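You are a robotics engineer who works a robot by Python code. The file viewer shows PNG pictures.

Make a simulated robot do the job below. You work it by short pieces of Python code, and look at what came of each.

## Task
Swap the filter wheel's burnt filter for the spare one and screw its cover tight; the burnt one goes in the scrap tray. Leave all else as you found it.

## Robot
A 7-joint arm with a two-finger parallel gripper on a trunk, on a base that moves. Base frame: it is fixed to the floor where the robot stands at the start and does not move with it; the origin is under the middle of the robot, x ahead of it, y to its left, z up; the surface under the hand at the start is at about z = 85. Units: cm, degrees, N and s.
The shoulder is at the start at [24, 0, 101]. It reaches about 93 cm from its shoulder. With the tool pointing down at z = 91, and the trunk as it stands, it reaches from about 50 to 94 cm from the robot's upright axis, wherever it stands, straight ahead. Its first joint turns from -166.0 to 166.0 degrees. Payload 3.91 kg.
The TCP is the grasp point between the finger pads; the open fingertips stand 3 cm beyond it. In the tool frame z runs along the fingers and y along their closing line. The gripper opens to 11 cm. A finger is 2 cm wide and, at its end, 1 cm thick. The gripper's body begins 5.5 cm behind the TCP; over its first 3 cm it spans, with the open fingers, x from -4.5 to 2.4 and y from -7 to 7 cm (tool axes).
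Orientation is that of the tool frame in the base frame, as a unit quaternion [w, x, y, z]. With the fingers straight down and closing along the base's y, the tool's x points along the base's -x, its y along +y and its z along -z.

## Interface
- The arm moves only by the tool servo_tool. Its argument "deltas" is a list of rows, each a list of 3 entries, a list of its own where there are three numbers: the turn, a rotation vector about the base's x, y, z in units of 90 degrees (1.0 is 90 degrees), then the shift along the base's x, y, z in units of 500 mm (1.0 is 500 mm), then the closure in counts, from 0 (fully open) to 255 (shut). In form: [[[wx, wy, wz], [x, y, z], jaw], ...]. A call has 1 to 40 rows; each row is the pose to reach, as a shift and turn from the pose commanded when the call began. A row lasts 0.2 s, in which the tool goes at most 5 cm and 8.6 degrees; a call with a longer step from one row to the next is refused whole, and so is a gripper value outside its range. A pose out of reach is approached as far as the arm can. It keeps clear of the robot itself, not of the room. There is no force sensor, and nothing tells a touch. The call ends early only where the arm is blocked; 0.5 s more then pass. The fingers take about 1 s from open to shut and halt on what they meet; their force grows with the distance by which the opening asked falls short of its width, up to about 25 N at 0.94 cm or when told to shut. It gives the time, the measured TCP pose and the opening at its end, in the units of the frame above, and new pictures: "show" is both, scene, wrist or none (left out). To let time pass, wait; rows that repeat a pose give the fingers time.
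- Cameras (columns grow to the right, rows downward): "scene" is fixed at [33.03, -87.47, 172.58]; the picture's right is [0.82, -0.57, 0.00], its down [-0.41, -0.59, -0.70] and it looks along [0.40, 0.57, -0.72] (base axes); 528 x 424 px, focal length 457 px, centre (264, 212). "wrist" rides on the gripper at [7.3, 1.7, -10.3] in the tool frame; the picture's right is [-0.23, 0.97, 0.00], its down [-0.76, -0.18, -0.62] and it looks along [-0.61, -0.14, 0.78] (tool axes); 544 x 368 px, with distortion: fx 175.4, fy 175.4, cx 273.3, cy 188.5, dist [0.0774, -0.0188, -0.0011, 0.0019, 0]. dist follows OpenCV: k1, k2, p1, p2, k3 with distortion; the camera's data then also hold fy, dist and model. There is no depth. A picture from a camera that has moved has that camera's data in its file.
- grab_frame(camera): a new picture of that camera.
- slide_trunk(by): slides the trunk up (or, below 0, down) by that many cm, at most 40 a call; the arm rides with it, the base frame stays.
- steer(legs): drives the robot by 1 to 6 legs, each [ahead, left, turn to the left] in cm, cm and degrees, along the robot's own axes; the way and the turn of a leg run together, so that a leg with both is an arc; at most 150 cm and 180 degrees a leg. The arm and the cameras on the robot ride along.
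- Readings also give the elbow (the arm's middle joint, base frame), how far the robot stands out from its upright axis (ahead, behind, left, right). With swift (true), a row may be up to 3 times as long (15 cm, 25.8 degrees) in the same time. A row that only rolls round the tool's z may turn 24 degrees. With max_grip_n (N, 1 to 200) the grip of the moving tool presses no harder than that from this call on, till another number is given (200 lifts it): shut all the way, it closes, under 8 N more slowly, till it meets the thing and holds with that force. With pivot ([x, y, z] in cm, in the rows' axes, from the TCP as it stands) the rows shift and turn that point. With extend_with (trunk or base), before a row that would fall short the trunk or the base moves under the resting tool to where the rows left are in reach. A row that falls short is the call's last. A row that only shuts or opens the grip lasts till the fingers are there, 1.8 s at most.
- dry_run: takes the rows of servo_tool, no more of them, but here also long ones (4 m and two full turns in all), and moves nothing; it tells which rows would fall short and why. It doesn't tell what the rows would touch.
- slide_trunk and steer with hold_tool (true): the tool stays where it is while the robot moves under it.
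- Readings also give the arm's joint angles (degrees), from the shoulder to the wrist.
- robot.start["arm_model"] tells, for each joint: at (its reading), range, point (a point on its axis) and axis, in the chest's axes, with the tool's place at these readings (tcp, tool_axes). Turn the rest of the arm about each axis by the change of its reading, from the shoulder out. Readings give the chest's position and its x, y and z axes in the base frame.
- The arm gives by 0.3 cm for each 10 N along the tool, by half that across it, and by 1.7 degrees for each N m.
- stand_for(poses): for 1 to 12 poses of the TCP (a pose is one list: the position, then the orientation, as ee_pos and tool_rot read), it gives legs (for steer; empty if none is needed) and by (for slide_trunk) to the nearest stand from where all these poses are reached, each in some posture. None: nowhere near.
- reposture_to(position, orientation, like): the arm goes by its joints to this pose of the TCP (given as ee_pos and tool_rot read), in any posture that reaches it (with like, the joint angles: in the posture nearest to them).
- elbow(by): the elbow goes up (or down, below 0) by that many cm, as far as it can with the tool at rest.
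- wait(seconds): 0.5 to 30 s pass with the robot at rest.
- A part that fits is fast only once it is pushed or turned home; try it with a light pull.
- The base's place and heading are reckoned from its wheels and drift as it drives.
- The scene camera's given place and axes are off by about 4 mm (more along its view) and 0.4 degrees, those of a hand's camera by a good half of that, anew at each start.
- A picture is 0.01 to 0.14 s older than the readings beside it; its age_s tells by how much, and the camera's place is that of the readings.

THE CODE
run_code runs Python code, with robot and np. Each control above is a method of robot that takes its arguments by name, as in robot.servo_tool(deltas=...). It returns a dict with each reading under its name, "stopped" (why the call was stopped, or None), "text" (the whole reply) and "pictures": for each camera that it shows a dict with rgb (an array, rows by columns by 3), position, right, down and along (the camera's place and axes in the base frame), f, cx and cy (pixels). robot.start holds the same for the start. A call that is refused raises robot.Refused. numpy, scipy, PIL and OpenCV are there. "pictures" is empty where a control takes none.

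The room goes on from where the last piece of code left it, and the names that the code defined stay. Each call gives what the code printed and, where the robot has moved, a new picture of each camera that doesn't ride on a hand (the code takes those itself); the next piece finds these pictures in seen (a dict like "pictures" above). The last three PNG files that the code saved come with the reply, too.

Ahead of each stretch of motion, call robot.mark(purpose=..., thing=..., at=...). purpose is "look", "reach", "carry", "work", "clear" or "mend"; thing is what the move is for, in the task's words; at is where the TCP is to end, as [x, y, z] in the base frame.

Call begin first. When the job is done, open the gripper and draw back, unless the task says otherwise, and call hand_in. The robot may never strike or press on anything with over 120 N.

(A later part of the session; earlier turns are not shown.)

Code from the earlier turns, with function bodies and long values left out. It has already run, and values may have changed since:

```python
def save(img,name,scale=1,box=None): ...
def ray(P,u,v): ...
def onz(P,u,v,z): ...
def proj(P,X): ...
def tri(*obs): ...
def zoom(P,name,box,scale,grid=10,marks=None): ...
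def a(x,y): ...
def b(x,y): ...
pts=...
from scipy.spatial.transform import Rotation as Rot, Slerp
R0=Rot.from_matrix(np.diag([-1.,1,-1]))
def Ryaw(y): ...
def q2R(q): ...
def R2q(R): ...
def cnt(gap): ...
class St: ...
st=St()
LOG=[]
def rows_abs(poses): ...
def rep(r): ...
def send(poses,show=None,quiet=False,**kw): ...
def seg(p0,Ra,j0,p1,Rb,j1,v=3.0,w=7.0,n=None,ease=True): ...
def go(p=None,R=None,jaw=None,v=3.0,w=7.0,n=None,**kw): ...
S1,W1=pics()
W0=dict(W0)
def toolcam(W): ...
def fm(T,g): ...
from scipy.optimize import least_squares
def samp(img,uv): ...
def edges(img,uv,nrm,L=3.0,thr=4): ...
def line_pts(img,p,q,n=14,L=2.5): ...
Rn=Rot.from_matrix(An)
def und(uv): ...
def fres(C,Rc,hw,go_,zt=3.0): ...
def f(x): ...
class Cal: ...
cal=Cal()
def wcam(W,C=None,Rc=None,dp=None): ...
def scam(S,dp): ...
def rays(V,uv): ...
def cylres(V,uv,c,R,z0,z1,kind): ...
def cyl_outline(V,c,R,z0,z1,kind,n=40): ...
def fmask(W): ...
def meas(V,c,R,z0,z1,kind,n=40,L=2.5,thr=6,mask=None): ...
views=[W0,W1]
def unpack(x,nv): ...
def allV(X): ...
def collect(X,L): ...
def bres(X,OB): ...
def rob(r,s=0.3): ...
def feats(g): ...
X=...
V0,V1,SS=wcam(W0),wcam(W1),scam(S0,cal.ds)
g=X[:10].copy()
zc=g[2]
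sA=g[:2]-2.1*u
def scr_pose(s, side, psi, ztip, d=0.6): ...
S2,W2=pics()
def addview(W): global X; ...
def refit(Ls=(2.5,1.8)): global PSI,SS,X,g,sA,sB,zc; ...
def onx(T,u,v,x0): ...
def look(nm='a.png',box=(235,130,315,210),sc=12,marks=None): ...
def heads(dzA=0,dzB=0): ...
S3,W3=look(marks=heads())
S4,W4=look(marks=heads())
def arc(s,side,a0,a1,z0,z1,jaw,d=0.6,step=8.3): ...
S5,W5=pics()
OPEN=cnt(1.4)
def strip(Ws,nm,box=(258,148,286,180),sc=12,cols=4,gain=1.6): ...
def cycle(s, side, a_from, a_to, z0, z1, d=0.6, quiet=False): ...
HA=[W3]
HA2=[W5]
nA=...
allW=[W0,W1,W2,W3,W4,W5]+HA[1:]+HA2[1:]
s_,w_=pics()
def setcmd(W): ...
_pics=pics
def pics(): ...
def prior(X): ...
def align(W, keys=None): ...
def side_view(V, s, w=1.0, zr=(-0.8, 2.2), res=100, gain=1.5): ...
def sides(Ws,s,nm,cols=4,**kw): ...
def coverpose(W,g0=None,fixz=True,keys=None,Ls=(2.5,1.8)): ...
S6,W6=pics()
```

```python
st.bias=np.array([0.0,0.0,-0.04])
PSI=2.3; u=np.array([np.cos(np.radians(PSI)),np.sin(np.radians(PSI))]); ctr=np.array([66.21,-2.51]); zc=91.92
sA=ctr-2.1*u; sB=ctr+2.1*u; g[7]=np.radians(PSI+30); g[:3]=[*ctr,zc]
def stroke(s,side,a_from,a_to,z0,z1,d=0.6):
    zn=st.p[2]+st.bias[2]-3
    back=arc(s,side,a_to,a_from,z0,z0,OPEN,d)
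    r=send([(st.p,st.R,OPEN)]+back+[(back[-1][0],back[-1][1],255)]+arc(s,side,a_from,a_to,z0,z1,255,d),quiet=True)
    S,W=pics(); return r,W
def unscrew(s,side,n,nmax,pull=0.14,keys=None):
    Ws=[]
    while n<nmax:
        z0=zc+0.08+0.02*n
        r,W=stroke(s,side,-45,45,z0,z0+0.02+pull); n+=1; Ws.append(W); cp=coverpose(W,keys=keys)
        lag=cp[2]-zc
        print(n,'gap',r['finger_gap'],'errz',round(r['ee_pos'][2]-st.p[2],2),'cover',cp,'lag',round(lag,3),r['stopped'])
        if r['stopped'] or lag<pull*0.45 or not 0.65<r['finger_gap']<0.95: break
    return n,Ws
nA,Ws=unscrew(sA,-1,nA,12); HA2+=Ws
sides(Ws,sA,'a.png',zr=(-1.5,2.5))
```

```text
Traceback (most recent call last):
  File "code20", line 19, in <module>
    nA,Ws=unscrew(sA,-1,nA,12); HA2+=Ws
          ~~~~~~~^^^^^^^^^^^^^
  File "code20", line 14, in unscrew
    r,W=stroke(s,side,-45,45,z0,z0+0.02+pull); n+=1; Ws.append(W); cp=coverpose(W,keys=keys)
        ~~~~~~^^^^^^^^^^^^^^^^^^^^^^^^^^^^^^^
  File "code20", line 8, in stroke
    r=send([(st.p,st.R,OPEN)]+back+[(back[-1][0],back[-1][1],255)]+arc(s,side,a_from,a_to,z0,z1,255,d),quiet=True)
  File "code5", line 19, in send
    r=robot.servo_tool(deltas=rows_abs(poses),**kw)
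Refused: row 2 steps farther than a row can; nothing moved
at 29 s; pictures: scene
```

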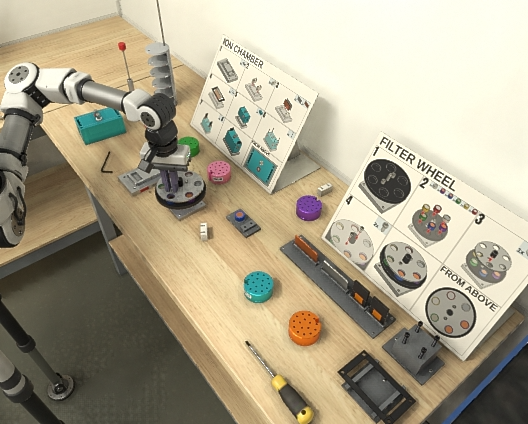

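```python
def curyaw(): return (st.R*R0.inv()).as_euler('xyz',degrees=True)[2]
def stroke(s,side,a_from,a_to,z0,z1,d=0.6):
    back=arc(s,side,curyaw()-PSI,a_from,z0,z0,OPEN,d,step=8.45)
    r=send([(st.p,st.R,OPEN)]+back+[(back[-1][0],back[-1][1],255)]+arc(s,side,a_from,a_to,z0,z1,255,d),quiet=True)
    S,W=pics(); return r,W
nA,Ws=unscrew(sA,-1,nA,12); HA2+=Ws
sides(Ws,sA,'a.png',zr=(-1.5,2.5))
```

```text
5 gap 0.78 errz -0.19 cover [66.245 -2.489 92.031  2.308] lag 0.111 None
6 gap 0.78 errz -0.2 cover [66.236 -2.501 92.062  2.404] lag 0.142 None
7 gap 0.78 errz -0.25 cover [66.225 -2.51  92.092  2.362] lag 0.172 None
8 gap 0.78 errz -0.23 cover [66.237 -2.513 92.084  2.174] lag 0.164 None
9 gap 0.78 errz -0.14 cover [66.229 -2.518 92.03   2.076] lag 0.11 None
10 gap 0.78 errz -0.12 cover [66.248 -2.504 92.024  2.313] lag 0.104 None
11 gap 0.79 errz -0.2 cover [66.197 -2.548 92.11   2.373] lag 0.19 None
12 gap 0.8 errz -0.1 cover [66.222 -2.527 91.997  2.22 ] lag 0.077 None
[-0.04 -0.02 -0.11 -0.    0.02 -0.  ]
[-0.03 -0.01 -0.13  0.03  0.08 -0.05]
[-0.02  0.   -0.16  0.    0.03 -0.03]
[-0.02 -0.   -0.15  0.02  0.07  0.06]
[-0.02  0.   -0.11 -0.02 -0.01  0.11]
[-0.04 -0.01 -0.1   0.01  0.02 -0.01]
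[ 0.01  0.04 -0.18  0.03  0.06 -0.03]
[-0.01  0.01 -0.07  0.02  0.08  0.04]
at 80 s; pictures: scene, a.png
```

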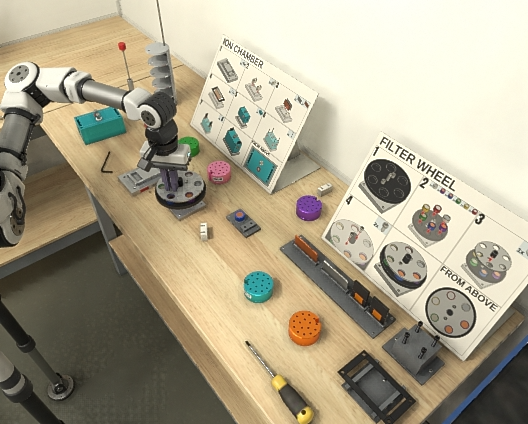

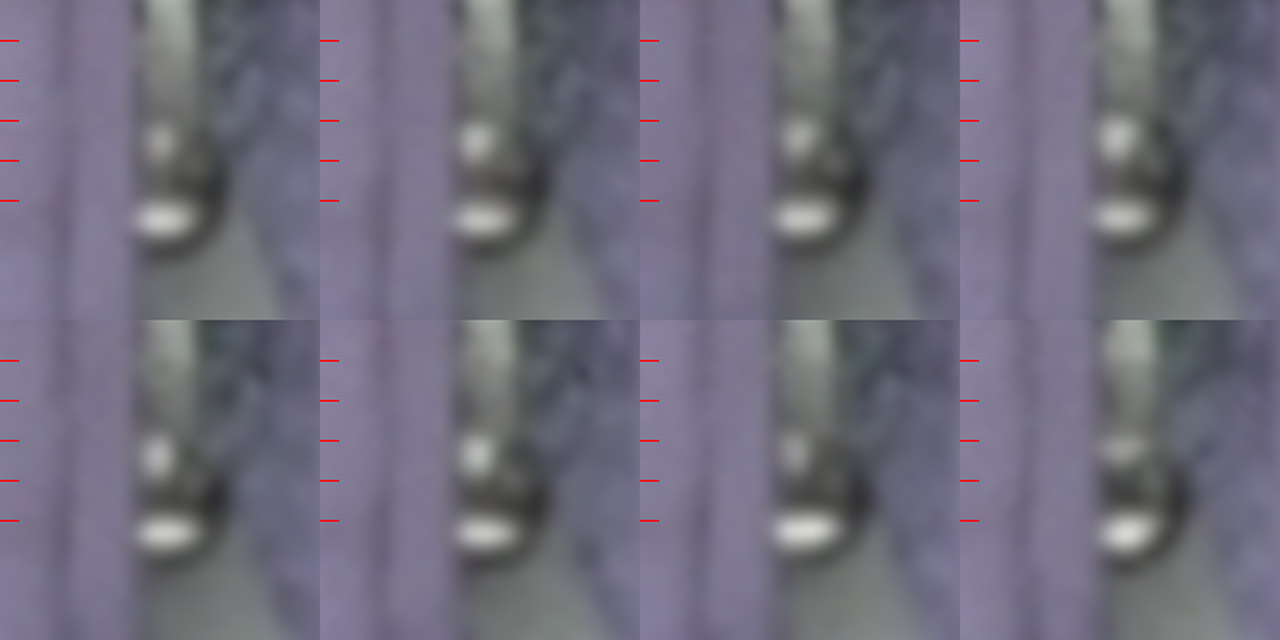

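```python
strip(HA2,'a.png',box=(262,155,280,177),sc=16,cols=4,gain=1.5)
def hl(W):
    V,dp=align(W); im=side_view(V,sA,zr=(-1.5,2.5),gain=1).astype(float).mean(2)
    sub=im[120:160,60:130]; w=np.clip(sub-0.8*sub.max(),0,None); yy,xx=np.mgrid[120:160,60:130]
    return round(2.5-(w*yy).sum()/w.sum()/50,3),round((w*xx).sum()/w.sum()/100-1,3),round(W['cmd'][2]-0.04+dp[2]-3-zc,3)
for i,W in enumerate(HA2): print(i+1,hl(W))
```

```text
1 (np.float64(-0.313), np.float64(-0.008), np.float64(0.095))
2 (np.float64(-0.287), np.float64(-0.144), np.float64(0.104))
3 (np.float64(-0.291), np.float64(-0.222), np.float64(0.121))
4 (np.float64(-0.232), np.float64(-0.093), np.float64(0.14))
5 (np.float64(-0.237), np.float64(0.002), np.float64(0.213))
6 (np.float64(-0.238), np.float64(-0.006), np.float64(0.209))
7 (np.float64(-0.222), np.float64(0.005), np.float64(0.196))
8 (np.float64(-0.209), np.float64(-0.01), np.float64(0.227))
9 (np.float64(-0.152), np.float64(0.024), np.float64(0.292))
10 (np.float64(-0.155), np.float64(0.013), np.float64(0.32))
11 (np.float64(-0.121), np.float64(0.017), np.float64(0.261))
12 (np.float64(-0.153), np.float64(0.036), np.float64(0.392))
at 80 s; pictures: a.png
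```

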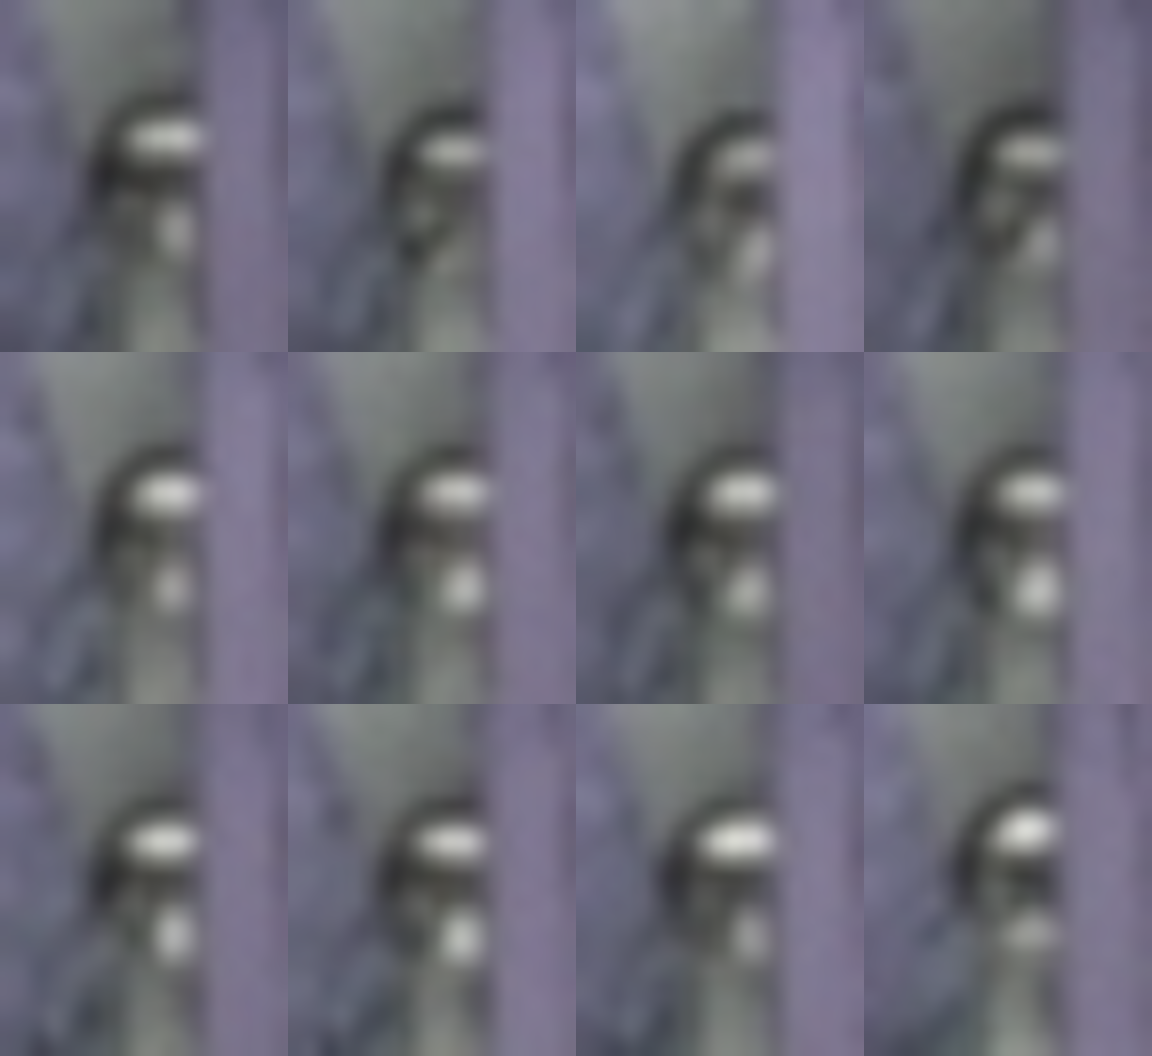

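```python
r=go(st.p+[0,0,0.25],n=2)
S7,W7=pics(); print(coverpose(W7))
sides([HA2[-1],W7],sA,'a.png',cols=2,zr=(-1.5,2.5))
```

```text
t 80.3 pos [63.65, -3.01, 95.33] err [-0.05  0.03 -0.34] rpy [ 0.29  0.37 47.29] rerr [-0.08  0.47 -0.01] gap 0.79 stop None q [-59.4, 109.5, 77.4, 119.1, 66.5, 91.1, 70.6]
[66.221 -2.529 92.25   2.21 ]
[-0.01  0.01 -0.07  0.02  0.08  0.04]
[-0.01  0.01 -0.31  0.02  0.11  0.05]
at 80 s; pictures: scene, a.png
```

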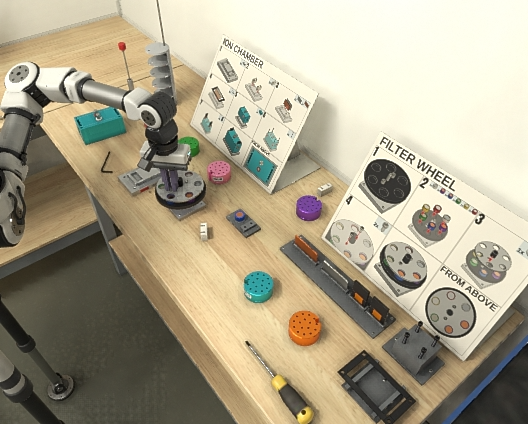

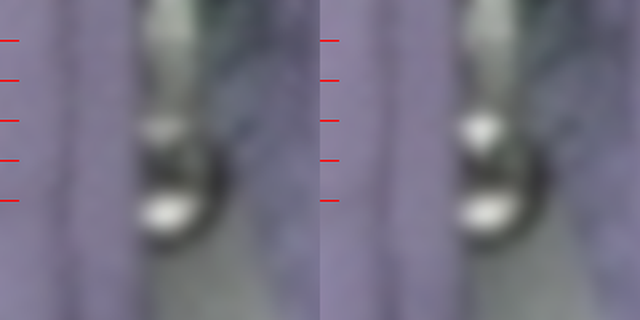

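```python
def hl2(W,s,side=-1):
    V,dp=align(W); im=side_view(V,s,zr=(-1.5,2.5),gain=1).astype(float).mean(2)
    return im
def unscrew(s,side,n,nmax,pull=0.2,keys=None):
    Ws=[]
    while n<nmax:
        z0=zc+0.08+0.012*n
        r,W=stroke(s,side,-45,45,z0,z0+0.02+pull); n+=1; Ws.append(W); cp=coverpose(W,keys=keys)
        lag=cp[2]-zc
        print(n,'gap',r['finger_gap'],'errz',round(r['ee_pos'][2]-st.p[2],2),'cover',cp,'lag',round(lag,3),r['stopped'])
        if r['stopped'] or lag<pull*0.4 or not 0.65<r['finger_gap']<0.95: break
    return n,Ws
nA,Ws=unscrew(sA,-1,nA,20); HA2+=Ws
sides(Ws,sA,'a.png',zr=(-1.5,2.5))
print([hl(W) for W in Ws])
```

```text
13 gap 0.79 errz -0.13 cover [66.213 -2.536 92.102  2.082] lag 0.182 None
14 gap 0.79 errz -0.15 cover [66.22  -2.526 92.137  2.361] lag 0.217 None
15 gap 0.79 errz -0.14 cover [66.241 -2.505 92.125  2.263] lag 0.205 None
16 gap 0.79 errz -0.17 cover [66.225 -2.518 92.16   2.414] lag 0.24 None
17 gap 0.79 errz -0.04 cover [66.171 -2.491 91.91   2.237] lag -0.01 None
[-0.    0.02 -0.18 -0.02  0.02  0.11]
[-0.01  0.01 -0.2   0.04  0.09 -0.02]
[-0.03 -0.01 -0.19  0.02  0.08  0.02]
[-0.02  0.01 -0.22  0.05  0.09 -0.05]
[ 0.04 -0.02  0.01  0.01  0.04  0.03]
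[(np.float64(-0.107), np.float64(-0.001), np.float64(0.269)), (np.float64(-0.073), np.float64(-0.024), np.float64(0.253)), (np.float64(-0.034), np.float64(-0.011), np.float64(0.275)), (np.float64(-0.027), np.float64(-0.009), np.float64(0.257)), (np.float64(-0.254), np.float64(-0.259), np.float64(0.506))]
at 113 s; pictures: scene, a.png
```

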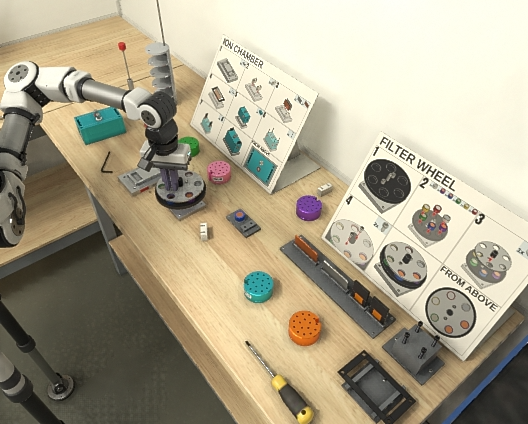

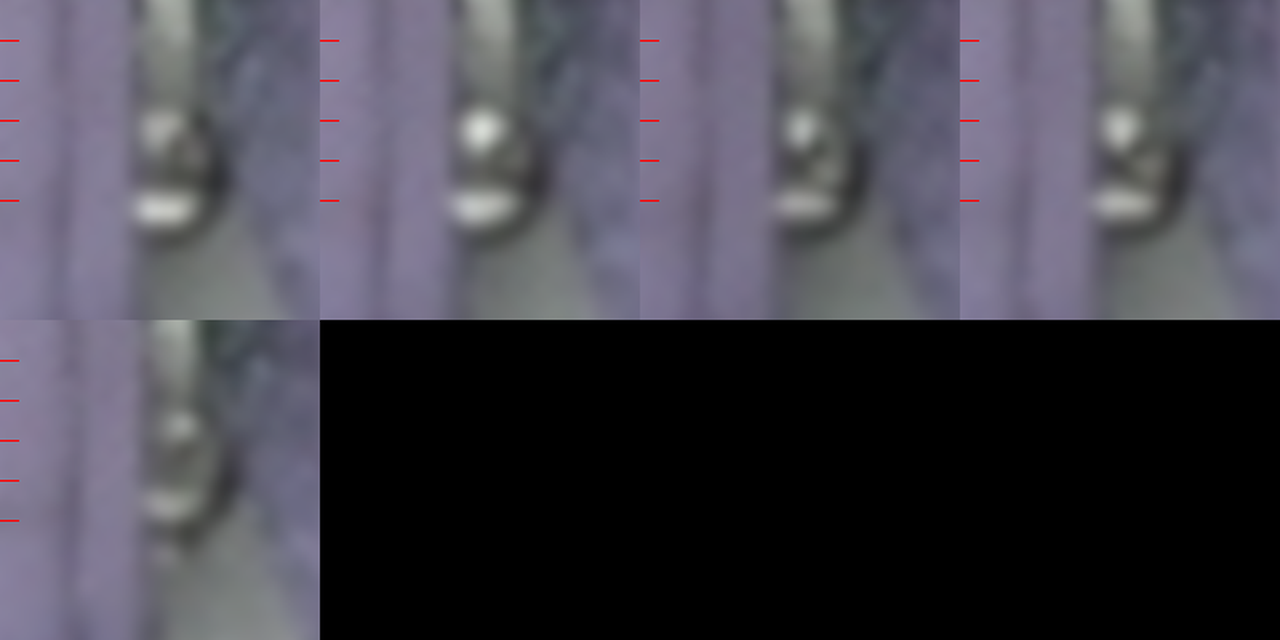

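```python
A_free_pose=(st.p.copy(),st.R); W_Afree=HA2[-1]
h1=np.array([74.62,-20.45]); h2=np.array([76.61,-20.31]); zb=86.57
robot.mark(purpose='carry',thing='near cover screw',at=[74.02,-20.48,zb+3.1])
up=seg(st.p,st.R,255,st.p+[0,0,1.5],st.R,255,n=3)
r=send(up); S8,W8=pics(); V8=wcam(W8)
zoom(V8,'a.png',(245,135,300,190),18,grid=5,marks=cyl_outline(V8,sA,.28,zc,zc,'out',14)[0])
print(coverpose(W8))
```

```text
t 114.1 pos [63.73, -3.02, 96.87] err [ 0.03  0.02 -0.08] rpy [ 0.2   0.16 47.18] rerr [ 0.01  0.26 -0.12] gap 0.79 stop None q [-59.5, 110.9, 75.8, 118.0, 64.9, 92.1, 71.2]
[66.226 -2.49  91.947  2.422]
at 114 s; pictures: scene, a.png
```

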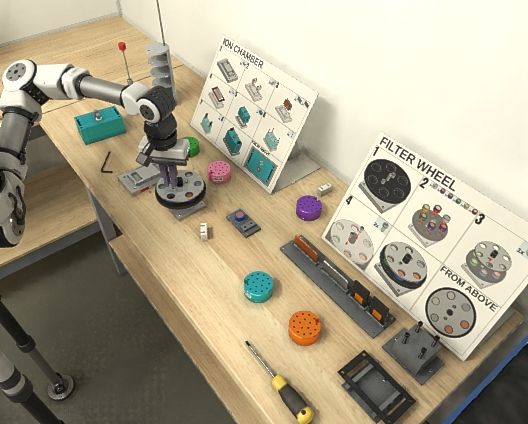

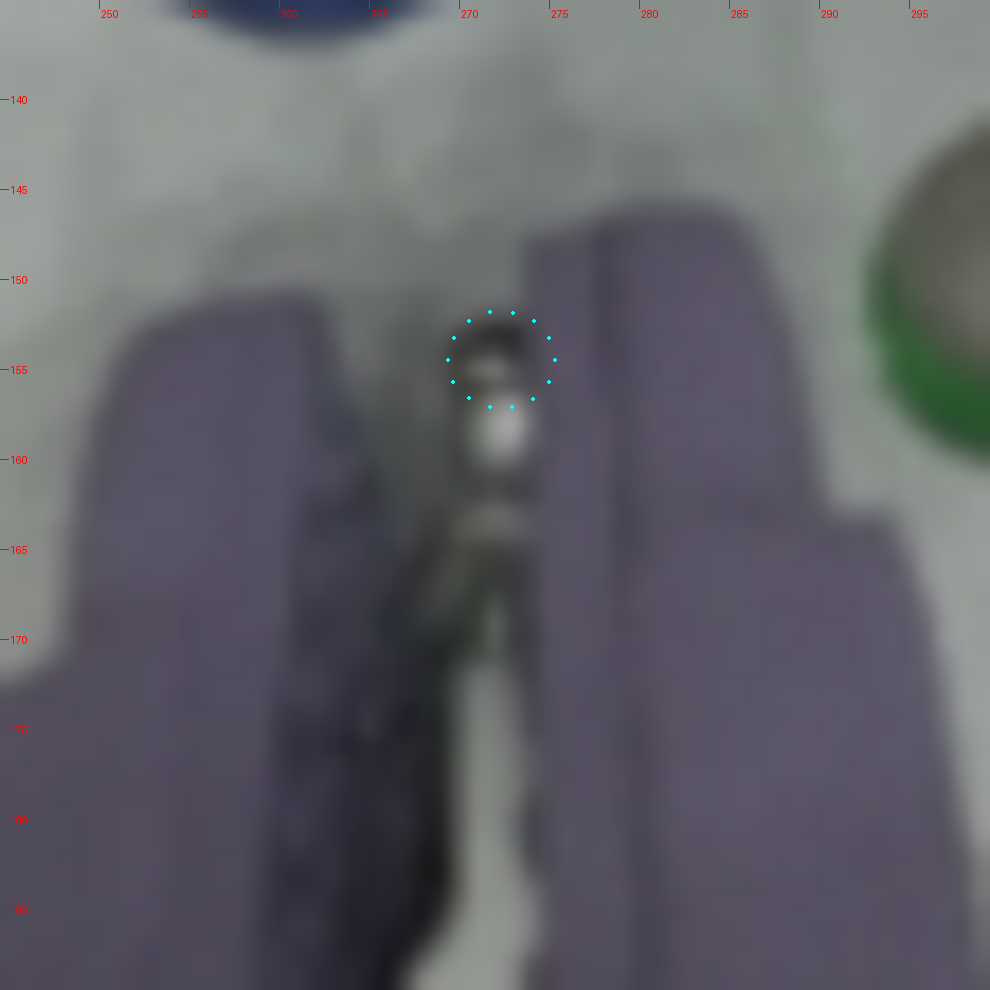

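```python
from scipy.interpolate import PchipInterpolator
def path(wps,R1=None,j1=None,v=3.5,w=7.5,rs=(0,1),js=(0,1),nmin=2):
    P=np.array([st.p]+[np.array(p,float) for p in wps]); s=np.r_[0,np.cumsum(np.linalg.norm(np.diff(P,axis=0),axis=1)**0.8+1e-6)]; s/=s[-1]
    f=PchipInterpolator(s,P); tt=np.linspace(0,1,600); Q=f(tt); L=np.r_[0,np.cumsum(np.linalg.norm(np.diff(Q,axis=0),axis=1))]
    R1=st.R if R1 is None else R1; j1=st.jaw if j1 is None else j1; rv=(R1*st.R.inv()).as_rotvec(degrees=True)
    for n in range(nmin,41):
        k=np.arange(0,n+1)/n; e=0.3*k+0.7*(3*k*k-2*k**3); pp=f(np.interp(e*L[-1],L,tt))
        cr=np.clip((k-rs[0])/(rs[1]-rs[0]),0,1); cr=0.6*cr+0.4*(3*cr*cr-2*cr**3); cj=np.clip((k-js[0])/(js[1]-js[0]),0,1)
        if np.linalg.norm(np.diff(pp,axis=0),axis=1).max()<=v and np.diff(cr).max()*np.linalg.norm(rv)<=w: break
    return [(pp[i],Rot.from_rotvec(rv*cr[i],degrees=True)*st.R,st.jaw+(j1-st.jaw)*cj[i]) for i in range(1,n+1)]
HPSI=4.0
p,R=scr_pose(h1,-1,HPSI,zb+4.6)
r=send(path([st.p+[0,-0.6,1.6],[66.5,-9,99],p-st.bias],R,rs=(0.15,1)))
S9,W9=pics(); V9=wcam(W9)
zoom(V9,'a.png',(235,105,335,205),12,grid=5,marks=np.vstack([cyl_outline(V9,h,.28,zb,zb,'out',14)[0] for h in(h1,h2)]))
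save(W9['rgb'],'b.png',2.5)
```

```text
t 116.3 pos [74.03, -20.36, 94.25] err [0.01 0.13 0.04] rpy [0.23 0.11 4.01] rerr [0.23 0.12 0.01] gap 0.79 stop None q [-24.4, 104.9, 84.9, 90.3, 74.9, 95.0, 108.8]
at 116 s; pictures: scene, a.png, b.png
```

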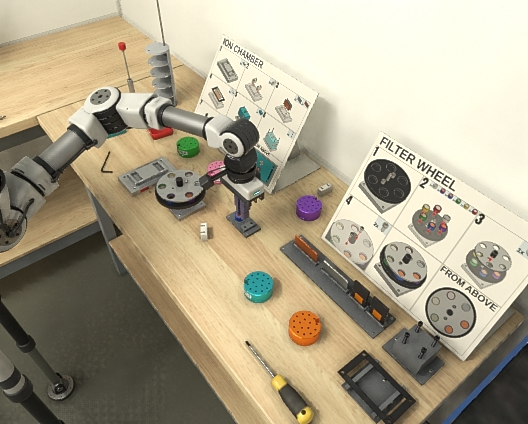

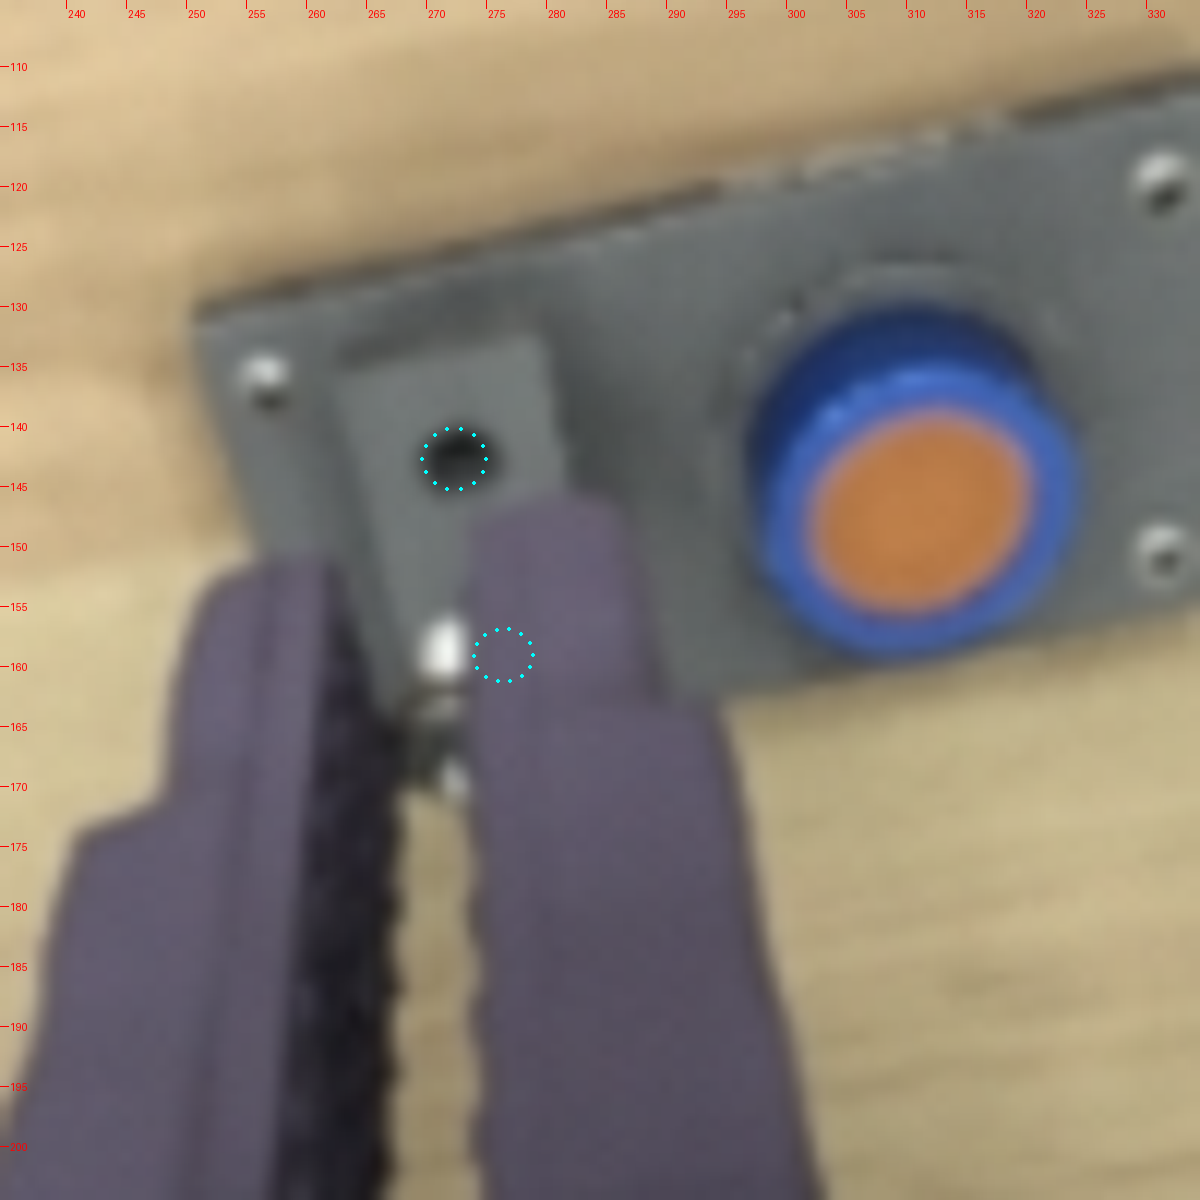

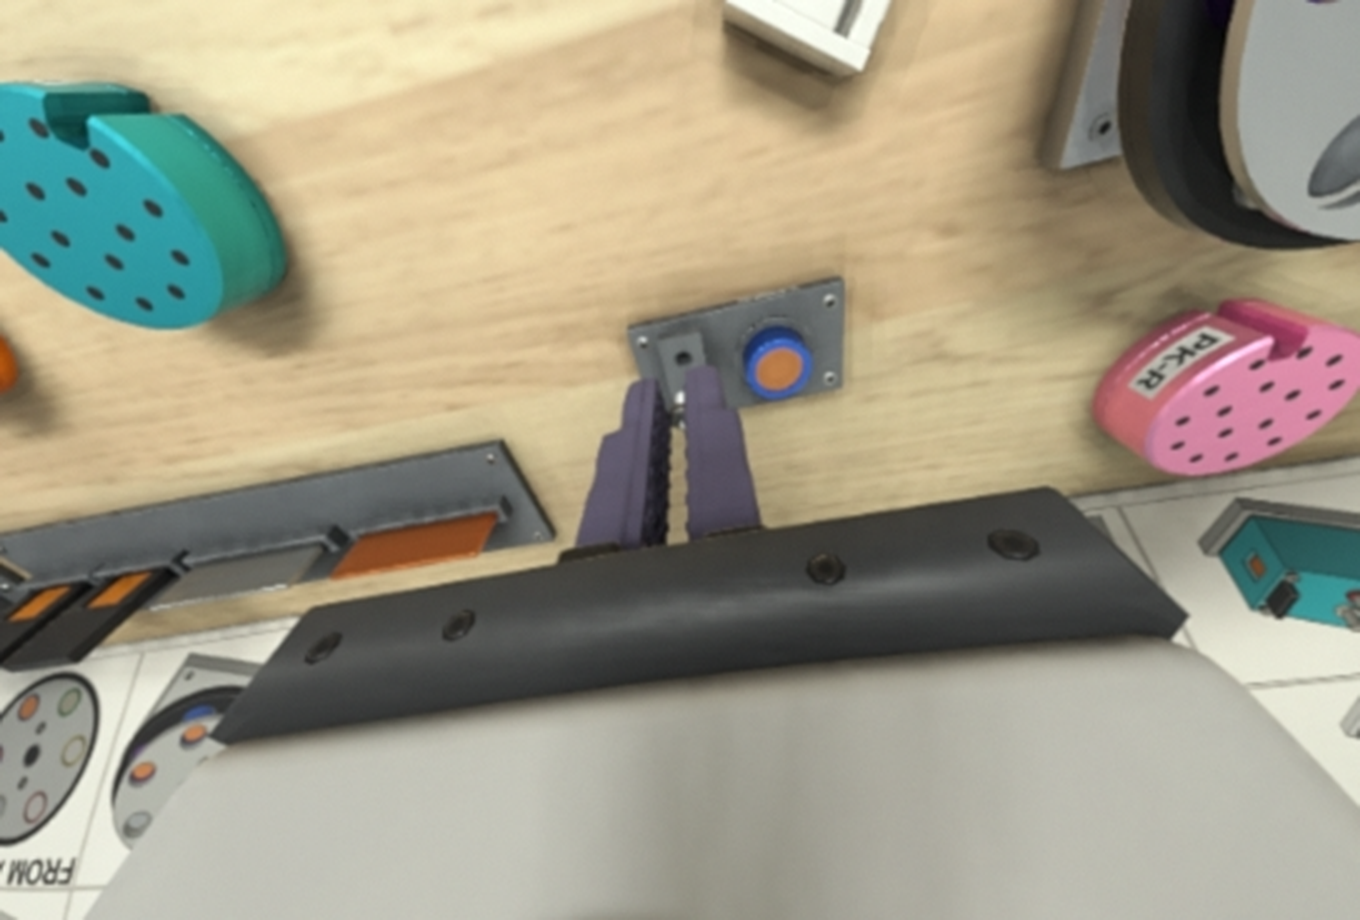

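```python
def TC():
    T=dict(W1); T['position']=cal.C; T['right'],T['down'],T['along']=cal.R.as_matrix().T; return T
T=TC()
for z in(2.45,2.95,3.5,3.75,4.0,4.25): print(z,proj(T,[[-0.6+0.25,0,z],[-0.6+.425,0,z],[-0.6,0,z]]).round(1).tolist())
def fitcirc(V,c,R,z,n=24,L=2.0,z0=None,kind='hole',fixR=False,thr=6,mask=None):
    v=np.r_[c[:2],R]; z0=z if z0 is None else z0
    for it in range(3):
        e=meas(V,v[:2],v[2],z0,z,kind,n=n,L=L,thr=thr,mask=mask)
        o=least_squares(lambda v:np.r_[rob(cylres(V,e,v[:2],v[2],z0,z,kind)),(v[2]-R)*(1000 if fixR else 0.01)],v); v=o.x
    return v.round(3),len(e),np.median(abs(o.fun)).round(2)
nom=np.zeros((368,544),np.uint8)
V0=wcam(W0,dp=X[24:30]); V1=wcam(W1,dp=X[30:36])
for z in(86.3,86.5,86.7):
    print(z,'h1',fitcirc(V9,h1,.33,z,mask=nom),onz(V0,*pts['h1'][1],z).round(2),onz(SS,*pts['h1'][0],z).round(2),'h2',onz(V0,*pts['h2'][1],z).round(2),onz(SS,*pts['h2'][0],z).round(2))
for z in(87.0,87.2,87.4):
    print(z,'glass',fitcirc(V9,[75.46,-16.58],1.0,z,L=1.6),fitcirc(V0,[75.46,-16.58],1.0,z,L=1.3),fitcirc(SS,[75.46,-16.58],1.0,z,L=1.1))
```

```text
2.45 [[271.6, 166.5], [271.1, 164.7], [272.3, 169.0]]
2.95 [[271.6, 163.4], [271.2, 161.6], [272.3, 165.9]]
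3.5 [[271.7, 160.1], [271.2, 158.4], [272.3, 162.6]]
3.75 [[271.7, 158.7], [271.2, 157.0], [272.3, 161.2]]
4.0 [[271.7, 157.3], [271.2, 155.6], [272.3, 159.8]]
4.25 [[271.7, 156.0], [271.2, 154.3], [272.3, 158.4]]
86.3 h1 (array([ 74.785, -20.414,   0.32 ]), 24, np.float64(0.16)) [ 74.77 -20.55  86.3 ] [ 74.71 -20.27  86.3 ] h2 [ 76.7 -20.4  86.3] [ 76.72 -20.14  86.3 ]
86.5 h1 (array([ 74.696, -20.4  ,   0.316]), 24, np.float64(0.16)) [ 74.61 -20.48  86.5 ] [ 74.62 -20.43  86.5 ] h2 [ 76.54 -20.32  86.5 ] [ 76.61 -20.29  86.5 ]
86.7 h1 (array([ 74.608, -20.386,   0.312]), 24, np.float64(0.16)) [ 74.45 -20.4   86.7 ] [ 74.52 -20.58  86.7 ] h2 [ 76.37 -20.25  86.7 ] [ 76.51 -20.45  86.7 ]
87.0 glass (array([ 75.623, -16.502,   0.938]), 20, np.float64(0.06)) (array([ 75.415, -16.612,   1.018]), 24, np.float64(0.15)) (array([ 75.596, -16.537,   1.057]), 23, np.float64(0.12))
87.2 glass (array([ 75.522, -16.533,   0.927]), 20, np.float64(0.06)) (array([ 75.261, -16.562,   1.007]), 24, np.float64(0.14)) (array([ 75.489, -16.674,   1.033]), 23, np.float64(0.14))
87.4 glass (array([ 75.421, -16.564,   0.915]), 20, np.float64(0.06)) (array([ 75.145, -16.507,   1.01 ]), 23, np.float64(0.09)) (array([ 75.419, -16.757,   0.973]), 18, np.float64(0.08))
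at 116 s; pictures: none, as the robot has not moved
```

```python
h1=np.array([74.68,-20.40]); zb=86.5
p,R=scr_pose(h1,-1,HPSI,zb+1.6)
r=go(p-st.bias,R,v=1.2)
S10,W10=pics(); V10=wcam(W10)
zoom(V10,'a.png',(240,120,345,195),12,grid=5,marks=np.vstack([cyl_outline(V10,h,.31,zb,zb,'out',14)[0] for h in(h1,)]))
for z in(86.9,87.1,87.3):
    print(z,'glass',fitcirc(V9,[75.56,-16.52],.93,z,L=1.6),fitcirc(V10,[75.56,-16.52],.93,z,L=1.6))
```

```text
t 117.4 pos [74.25, -20.4, 91.17] err [0.17 0.04 0.03] rpy [ 0.11 -0.    4.13] rerr [0.11 0.   0.13] gap 0.79 stop None q [-24.6, 102.8, 87.0, 91.7, 77.1, 92.7, 108.2]
86.9 glass (array([ 75.676, -16.487,   0.943]), 20, np.float64(0.06)) (array([ 75.638, -16.419,   0.939]), 18, np.float64(0.04))
87.1 glass (array([ 75.574, -16.518,   0.932]), 20, np.float64(0.06)) (array([ 75.515, -16.457,   0.926]), 18, np.float64(0.04))
87.3 glass (array([ 75.472, -16.549,   0.921]), 20, np.float64(0.06)) (array([ 75.393, -16.494,   0.913]), 18, np.float64(0.04))
at 117 s; pictures: scene, a.png
```

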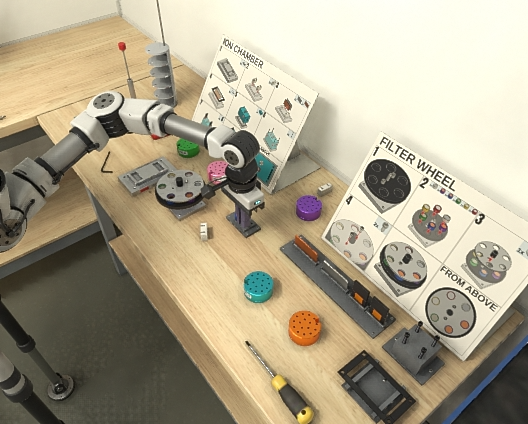

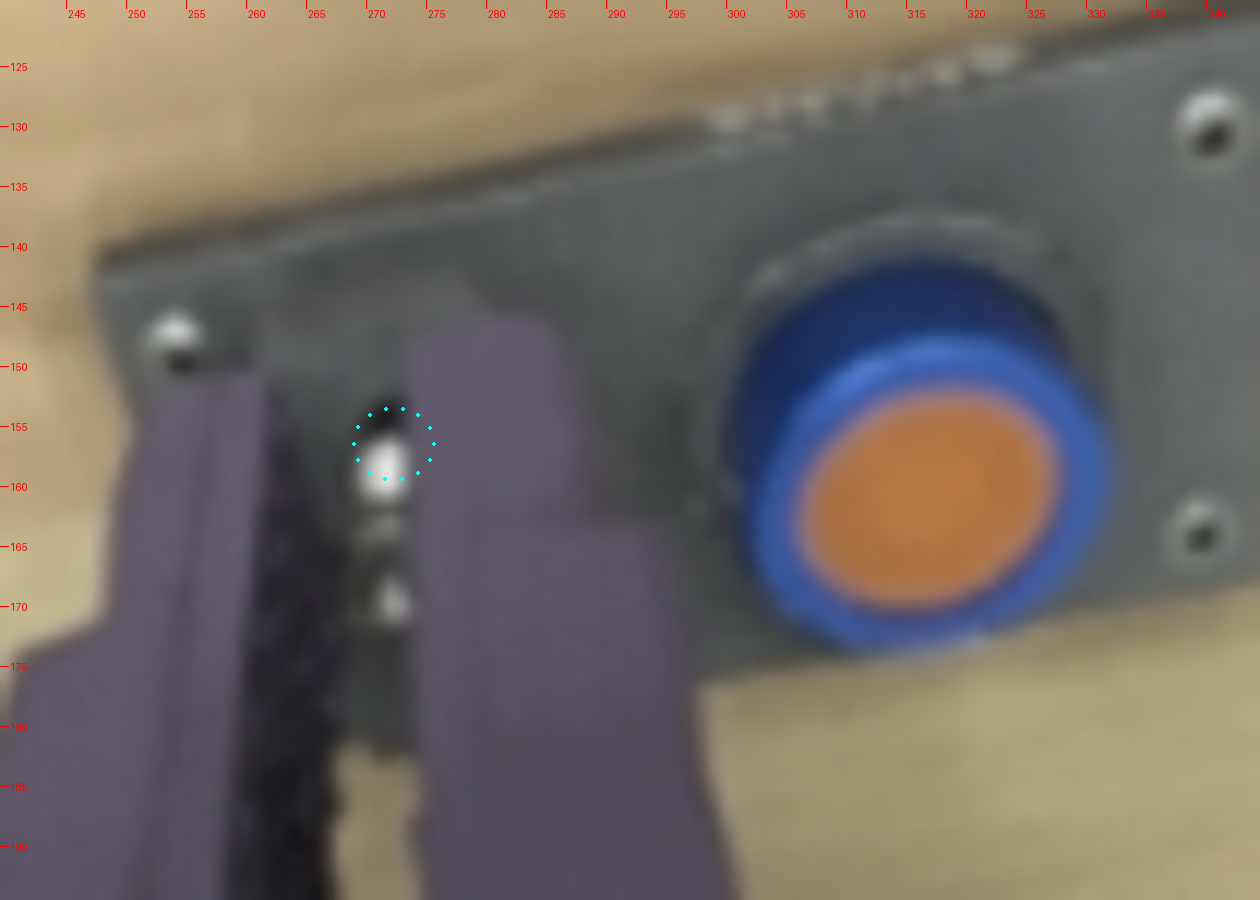

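```python
def track(Wref,W,pts3,half=7):
    # shift of the hand between two pictures, beyond the commanded one, from patches round known 3D points
    Vr=wcam(Wref); gr=np.arange(-half,half+1)
    def patches(V):
        out=[]
        for P,r_ in pts3:
            a_=np.linspace(-r_,r_,2*half+1); G=np.array(P)+np.stack(np.meshgrid(a_,a_),-1)@np.array([[1,0,0],[0,1,0.]])
            I=samp(V['rgb'],proj(V,G.reshape(-1,3))); I=I-I.mean(0); out.append((I/I.std()).ravel())
        return np.concatenate(out)
    ref=patches(Vr); best=None
    for z0 in(0,0.25,-0.25):
        o=least_squares(lambda d:patches(wcam(W,dp=np.r_[d,0,0,0]))-ref,np.array([0,0,z0])+1e-3,diff_step=None,x_scale=0.1,jac='3-point',loss='soft_l1',f_scale=.5)
        if best is None or o.cost<best.cost: best=o
    return best.x.round(3)
zp=85.55
HP=[(onz(V10,340.3,130,zp),.45),(onz(V10,339.5,163.5,zp),.45),(np.array([75.55,-16.48,87.1]),1.15),(onz(V10,253.7,147,zp),.22)]
print(track(W9,W10,HP))
p=st.p+[-0.045,0.06,-0.7]
r=go(p,v=0.4)
S11,W11=pics(); print(track(W10,W11,HP[:3]))
zoom(wcam(W11),'a.png',(240,120,345,195),12,grid=5)
```

```text
[ 0.045 -0.047 -0.009]
t 118.4 pos [73.97, -20.28, 90.45] err [-0.07  0.1   0.01] rpy [ 0.11 -0.    4.13] rerr [0.11 0.   0.13] gap 0.79 stop None q [-24.8, 102.3, 87.5, 92.3, 77.6, 92.1, 108.0]
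[-0.005 -0.007 -0.035]
at 118 s; pictures: scene, a.png
```

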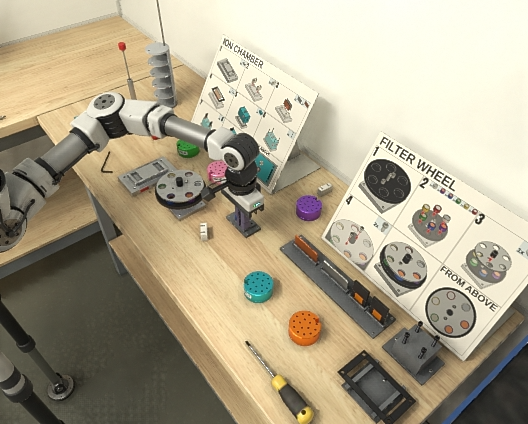

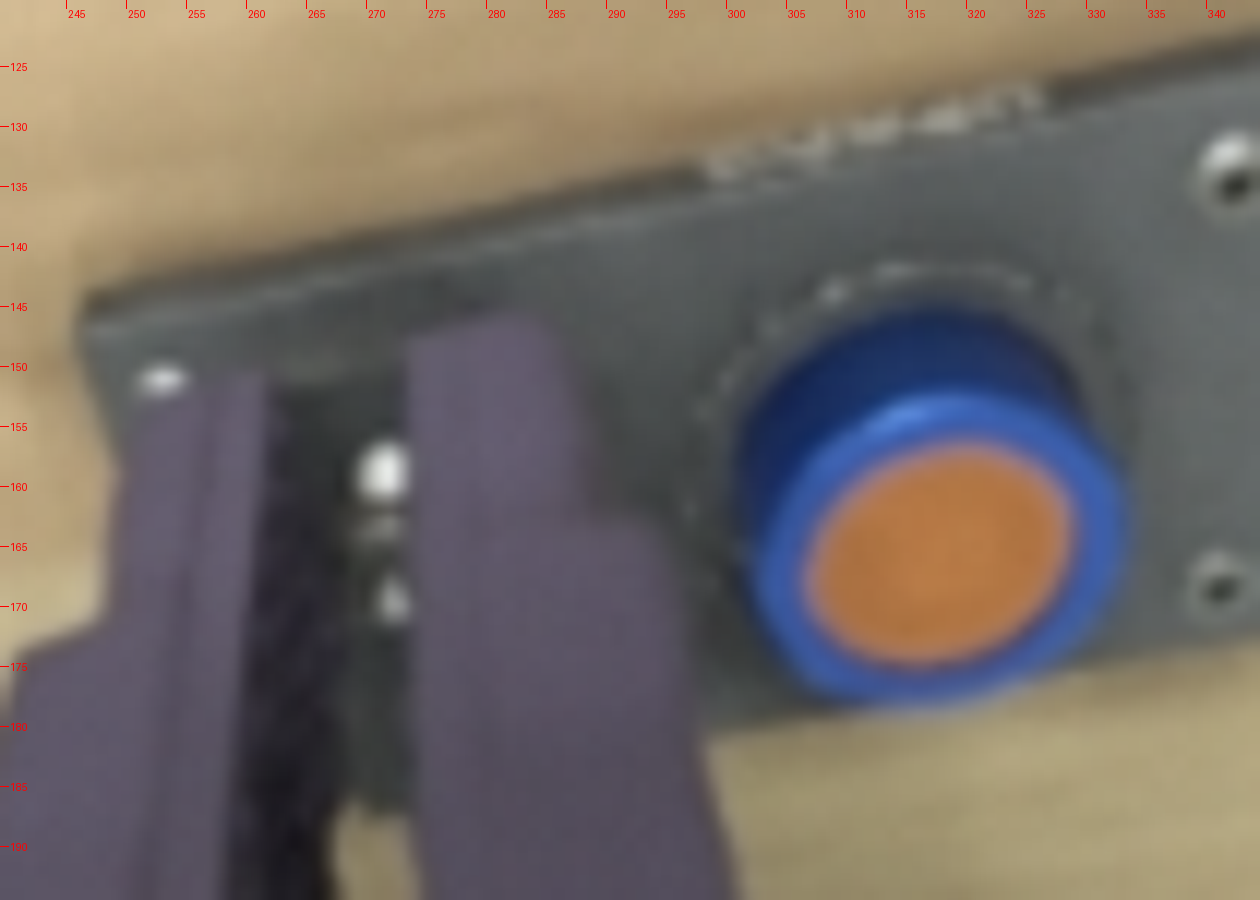

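```python
r=go(st.p+[0,0,-0.5],v=0.3)
S12,W12=pics(); print(track(W10,W12,HP[:3]))
strip([W9,W10,W11,W12],'a.png',box=(260,145,284,180),sc=14,gain=1.3)
```

```text
t 119.3 pos [74.06, -20.45, 89.91] err [ 0.02 -0.07 -0.03] rpy [ 0.11 -0.    4.13] rerr [0.11 0.   0.13] gap 0.79 stop None q [-24.9, 101.9, 87.9, 92.5, 77.9, 91.8, 107.9]
[-0.018 -0.014 -0.028]
at 119 s; pictures: scene, a.png
```

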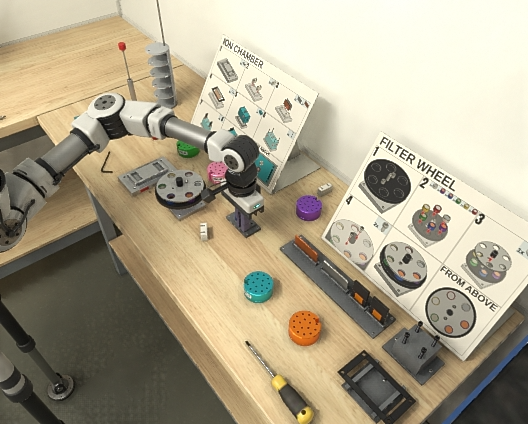

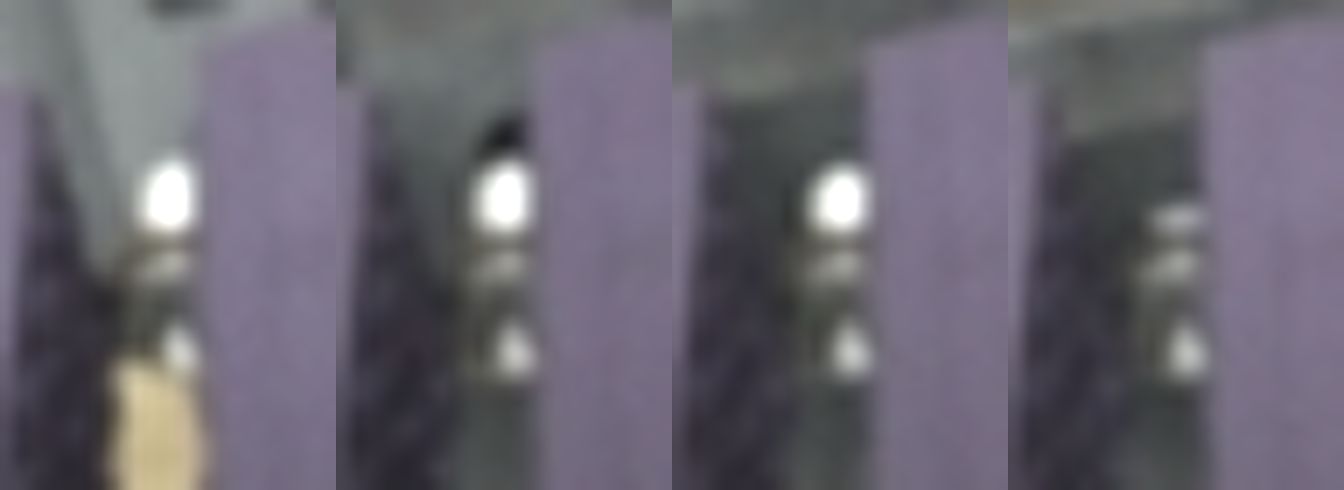

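```python
r=go(st.p+[0,0,-0.22],n=1)
S13,W13=pics(); print(track(W10,W13,HP[:3])); parkA=(st.p.copy(),st.R)
robot.mark(purpose='clear',thing='near cover screw',at=list(map(float,st.p+[0,0,3])))
r=send([(st.p,st.R,OPEN)]+seg(st.p,st.R,OPEN,st.p+[0,0,2.0],st.R,OPEN,n=2))
S14,W14=pics()
strip([W12,W13,W14],'a.png',box=(255,140,290,180),sc=12,gain=1.3,cols=3)
```

```text
t 119.8 pos [74.06, -20.45, 89.87] err [ 0.02 -0.07  0.15] rpy [ 0.11 -0.    4.13] rerr [0.11 0.   0.13] gap 0.79 stop None q [-24.9, 101.8, 87.9, 92.5, 78.1, 91.6, 107.9]
[-0.015 -0.018  0.161]
t 121.3 pos [74.06, -20.41, 91.69] err [ 0.02 -0.03 -0.03] rpy [ 0.11 -0.    4.13] rerr [0.11 0.   0.13] gap 1.39 stop None q [-24.9, 103.1, 86.6, 91.9, 76.8, 93.0, 108.1]
at 121 s; pictures: scene, a.png
```

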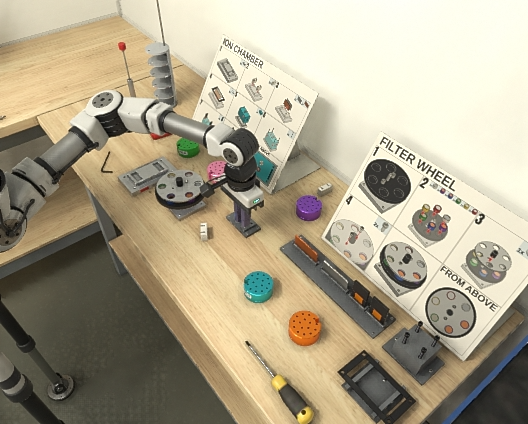

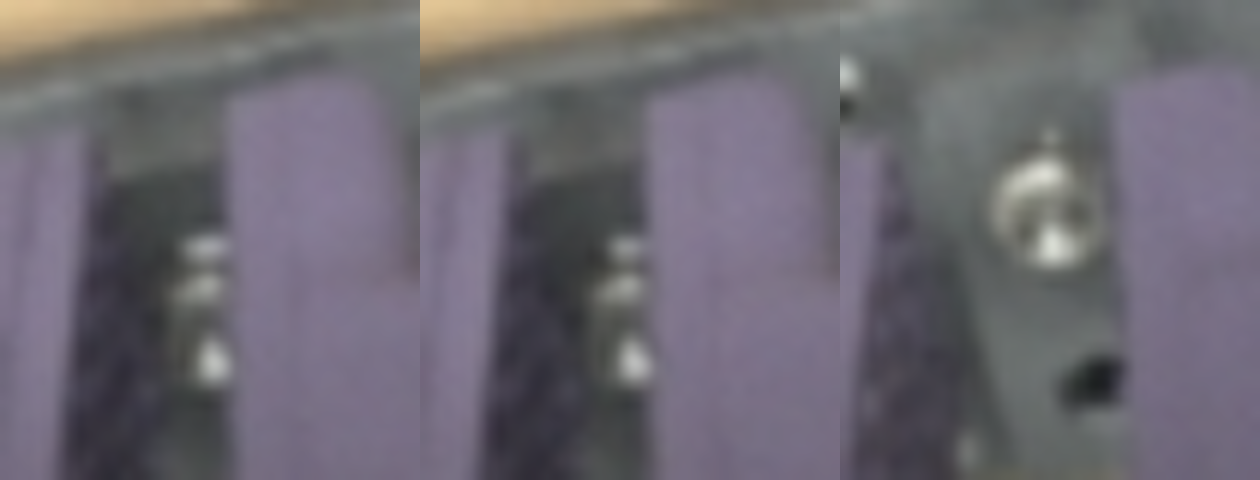

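```python
p,R=scr_pose(sB,1,PSI-45,zc+0.08); p=p-st.bias
robot.mark(purpose='reach',thing='far cover screw',at=list(map(float,p)))
rows=path([[73.5,-18,96.5],[70,-7,98.4],p+[0,0,2.6]],R,rs=(0,0.9))
r=send(rows,quiet=True)
S15,W15=pics(); cp=coverpose(W15); print(cp)
e=np.r_[cp[:2]-ctr,0]; uu=np.array([np.cos(np.radians(cp[3])),np.sin(np.radians(cp[3]))]); print('sB seen',cp[:2]+2.1*uu,sB)
if np.linalg.norm(cp[:2]+2.1*uu-sB)<0.12 and abs(cp[2]-zc)<0.1:
    r=go(p,R,v=1.1)
    S16,W16=look(marks=heads()); print(coverpose(W16))
```

```text
[66.223 -2.477 91.873  2.123]
sB seen [68.32155857 -2.39920579] [68.30830823 -2.42572324]
t 124.8 pos [68.77, -2.97, 94.87] err [ 0.02 -0.14 -0.17] rpy [ -0.04   0.11 -42.45] rerr [0.04 0.11 0.25] gap 1.39 stop None q [-52.1, 98.6, 74.3, 109.9, 76.2, 101.6, 162.1]
[66.219 -2.48  91.886  2.029]
at 125 s; pictures: scene, a.png
```

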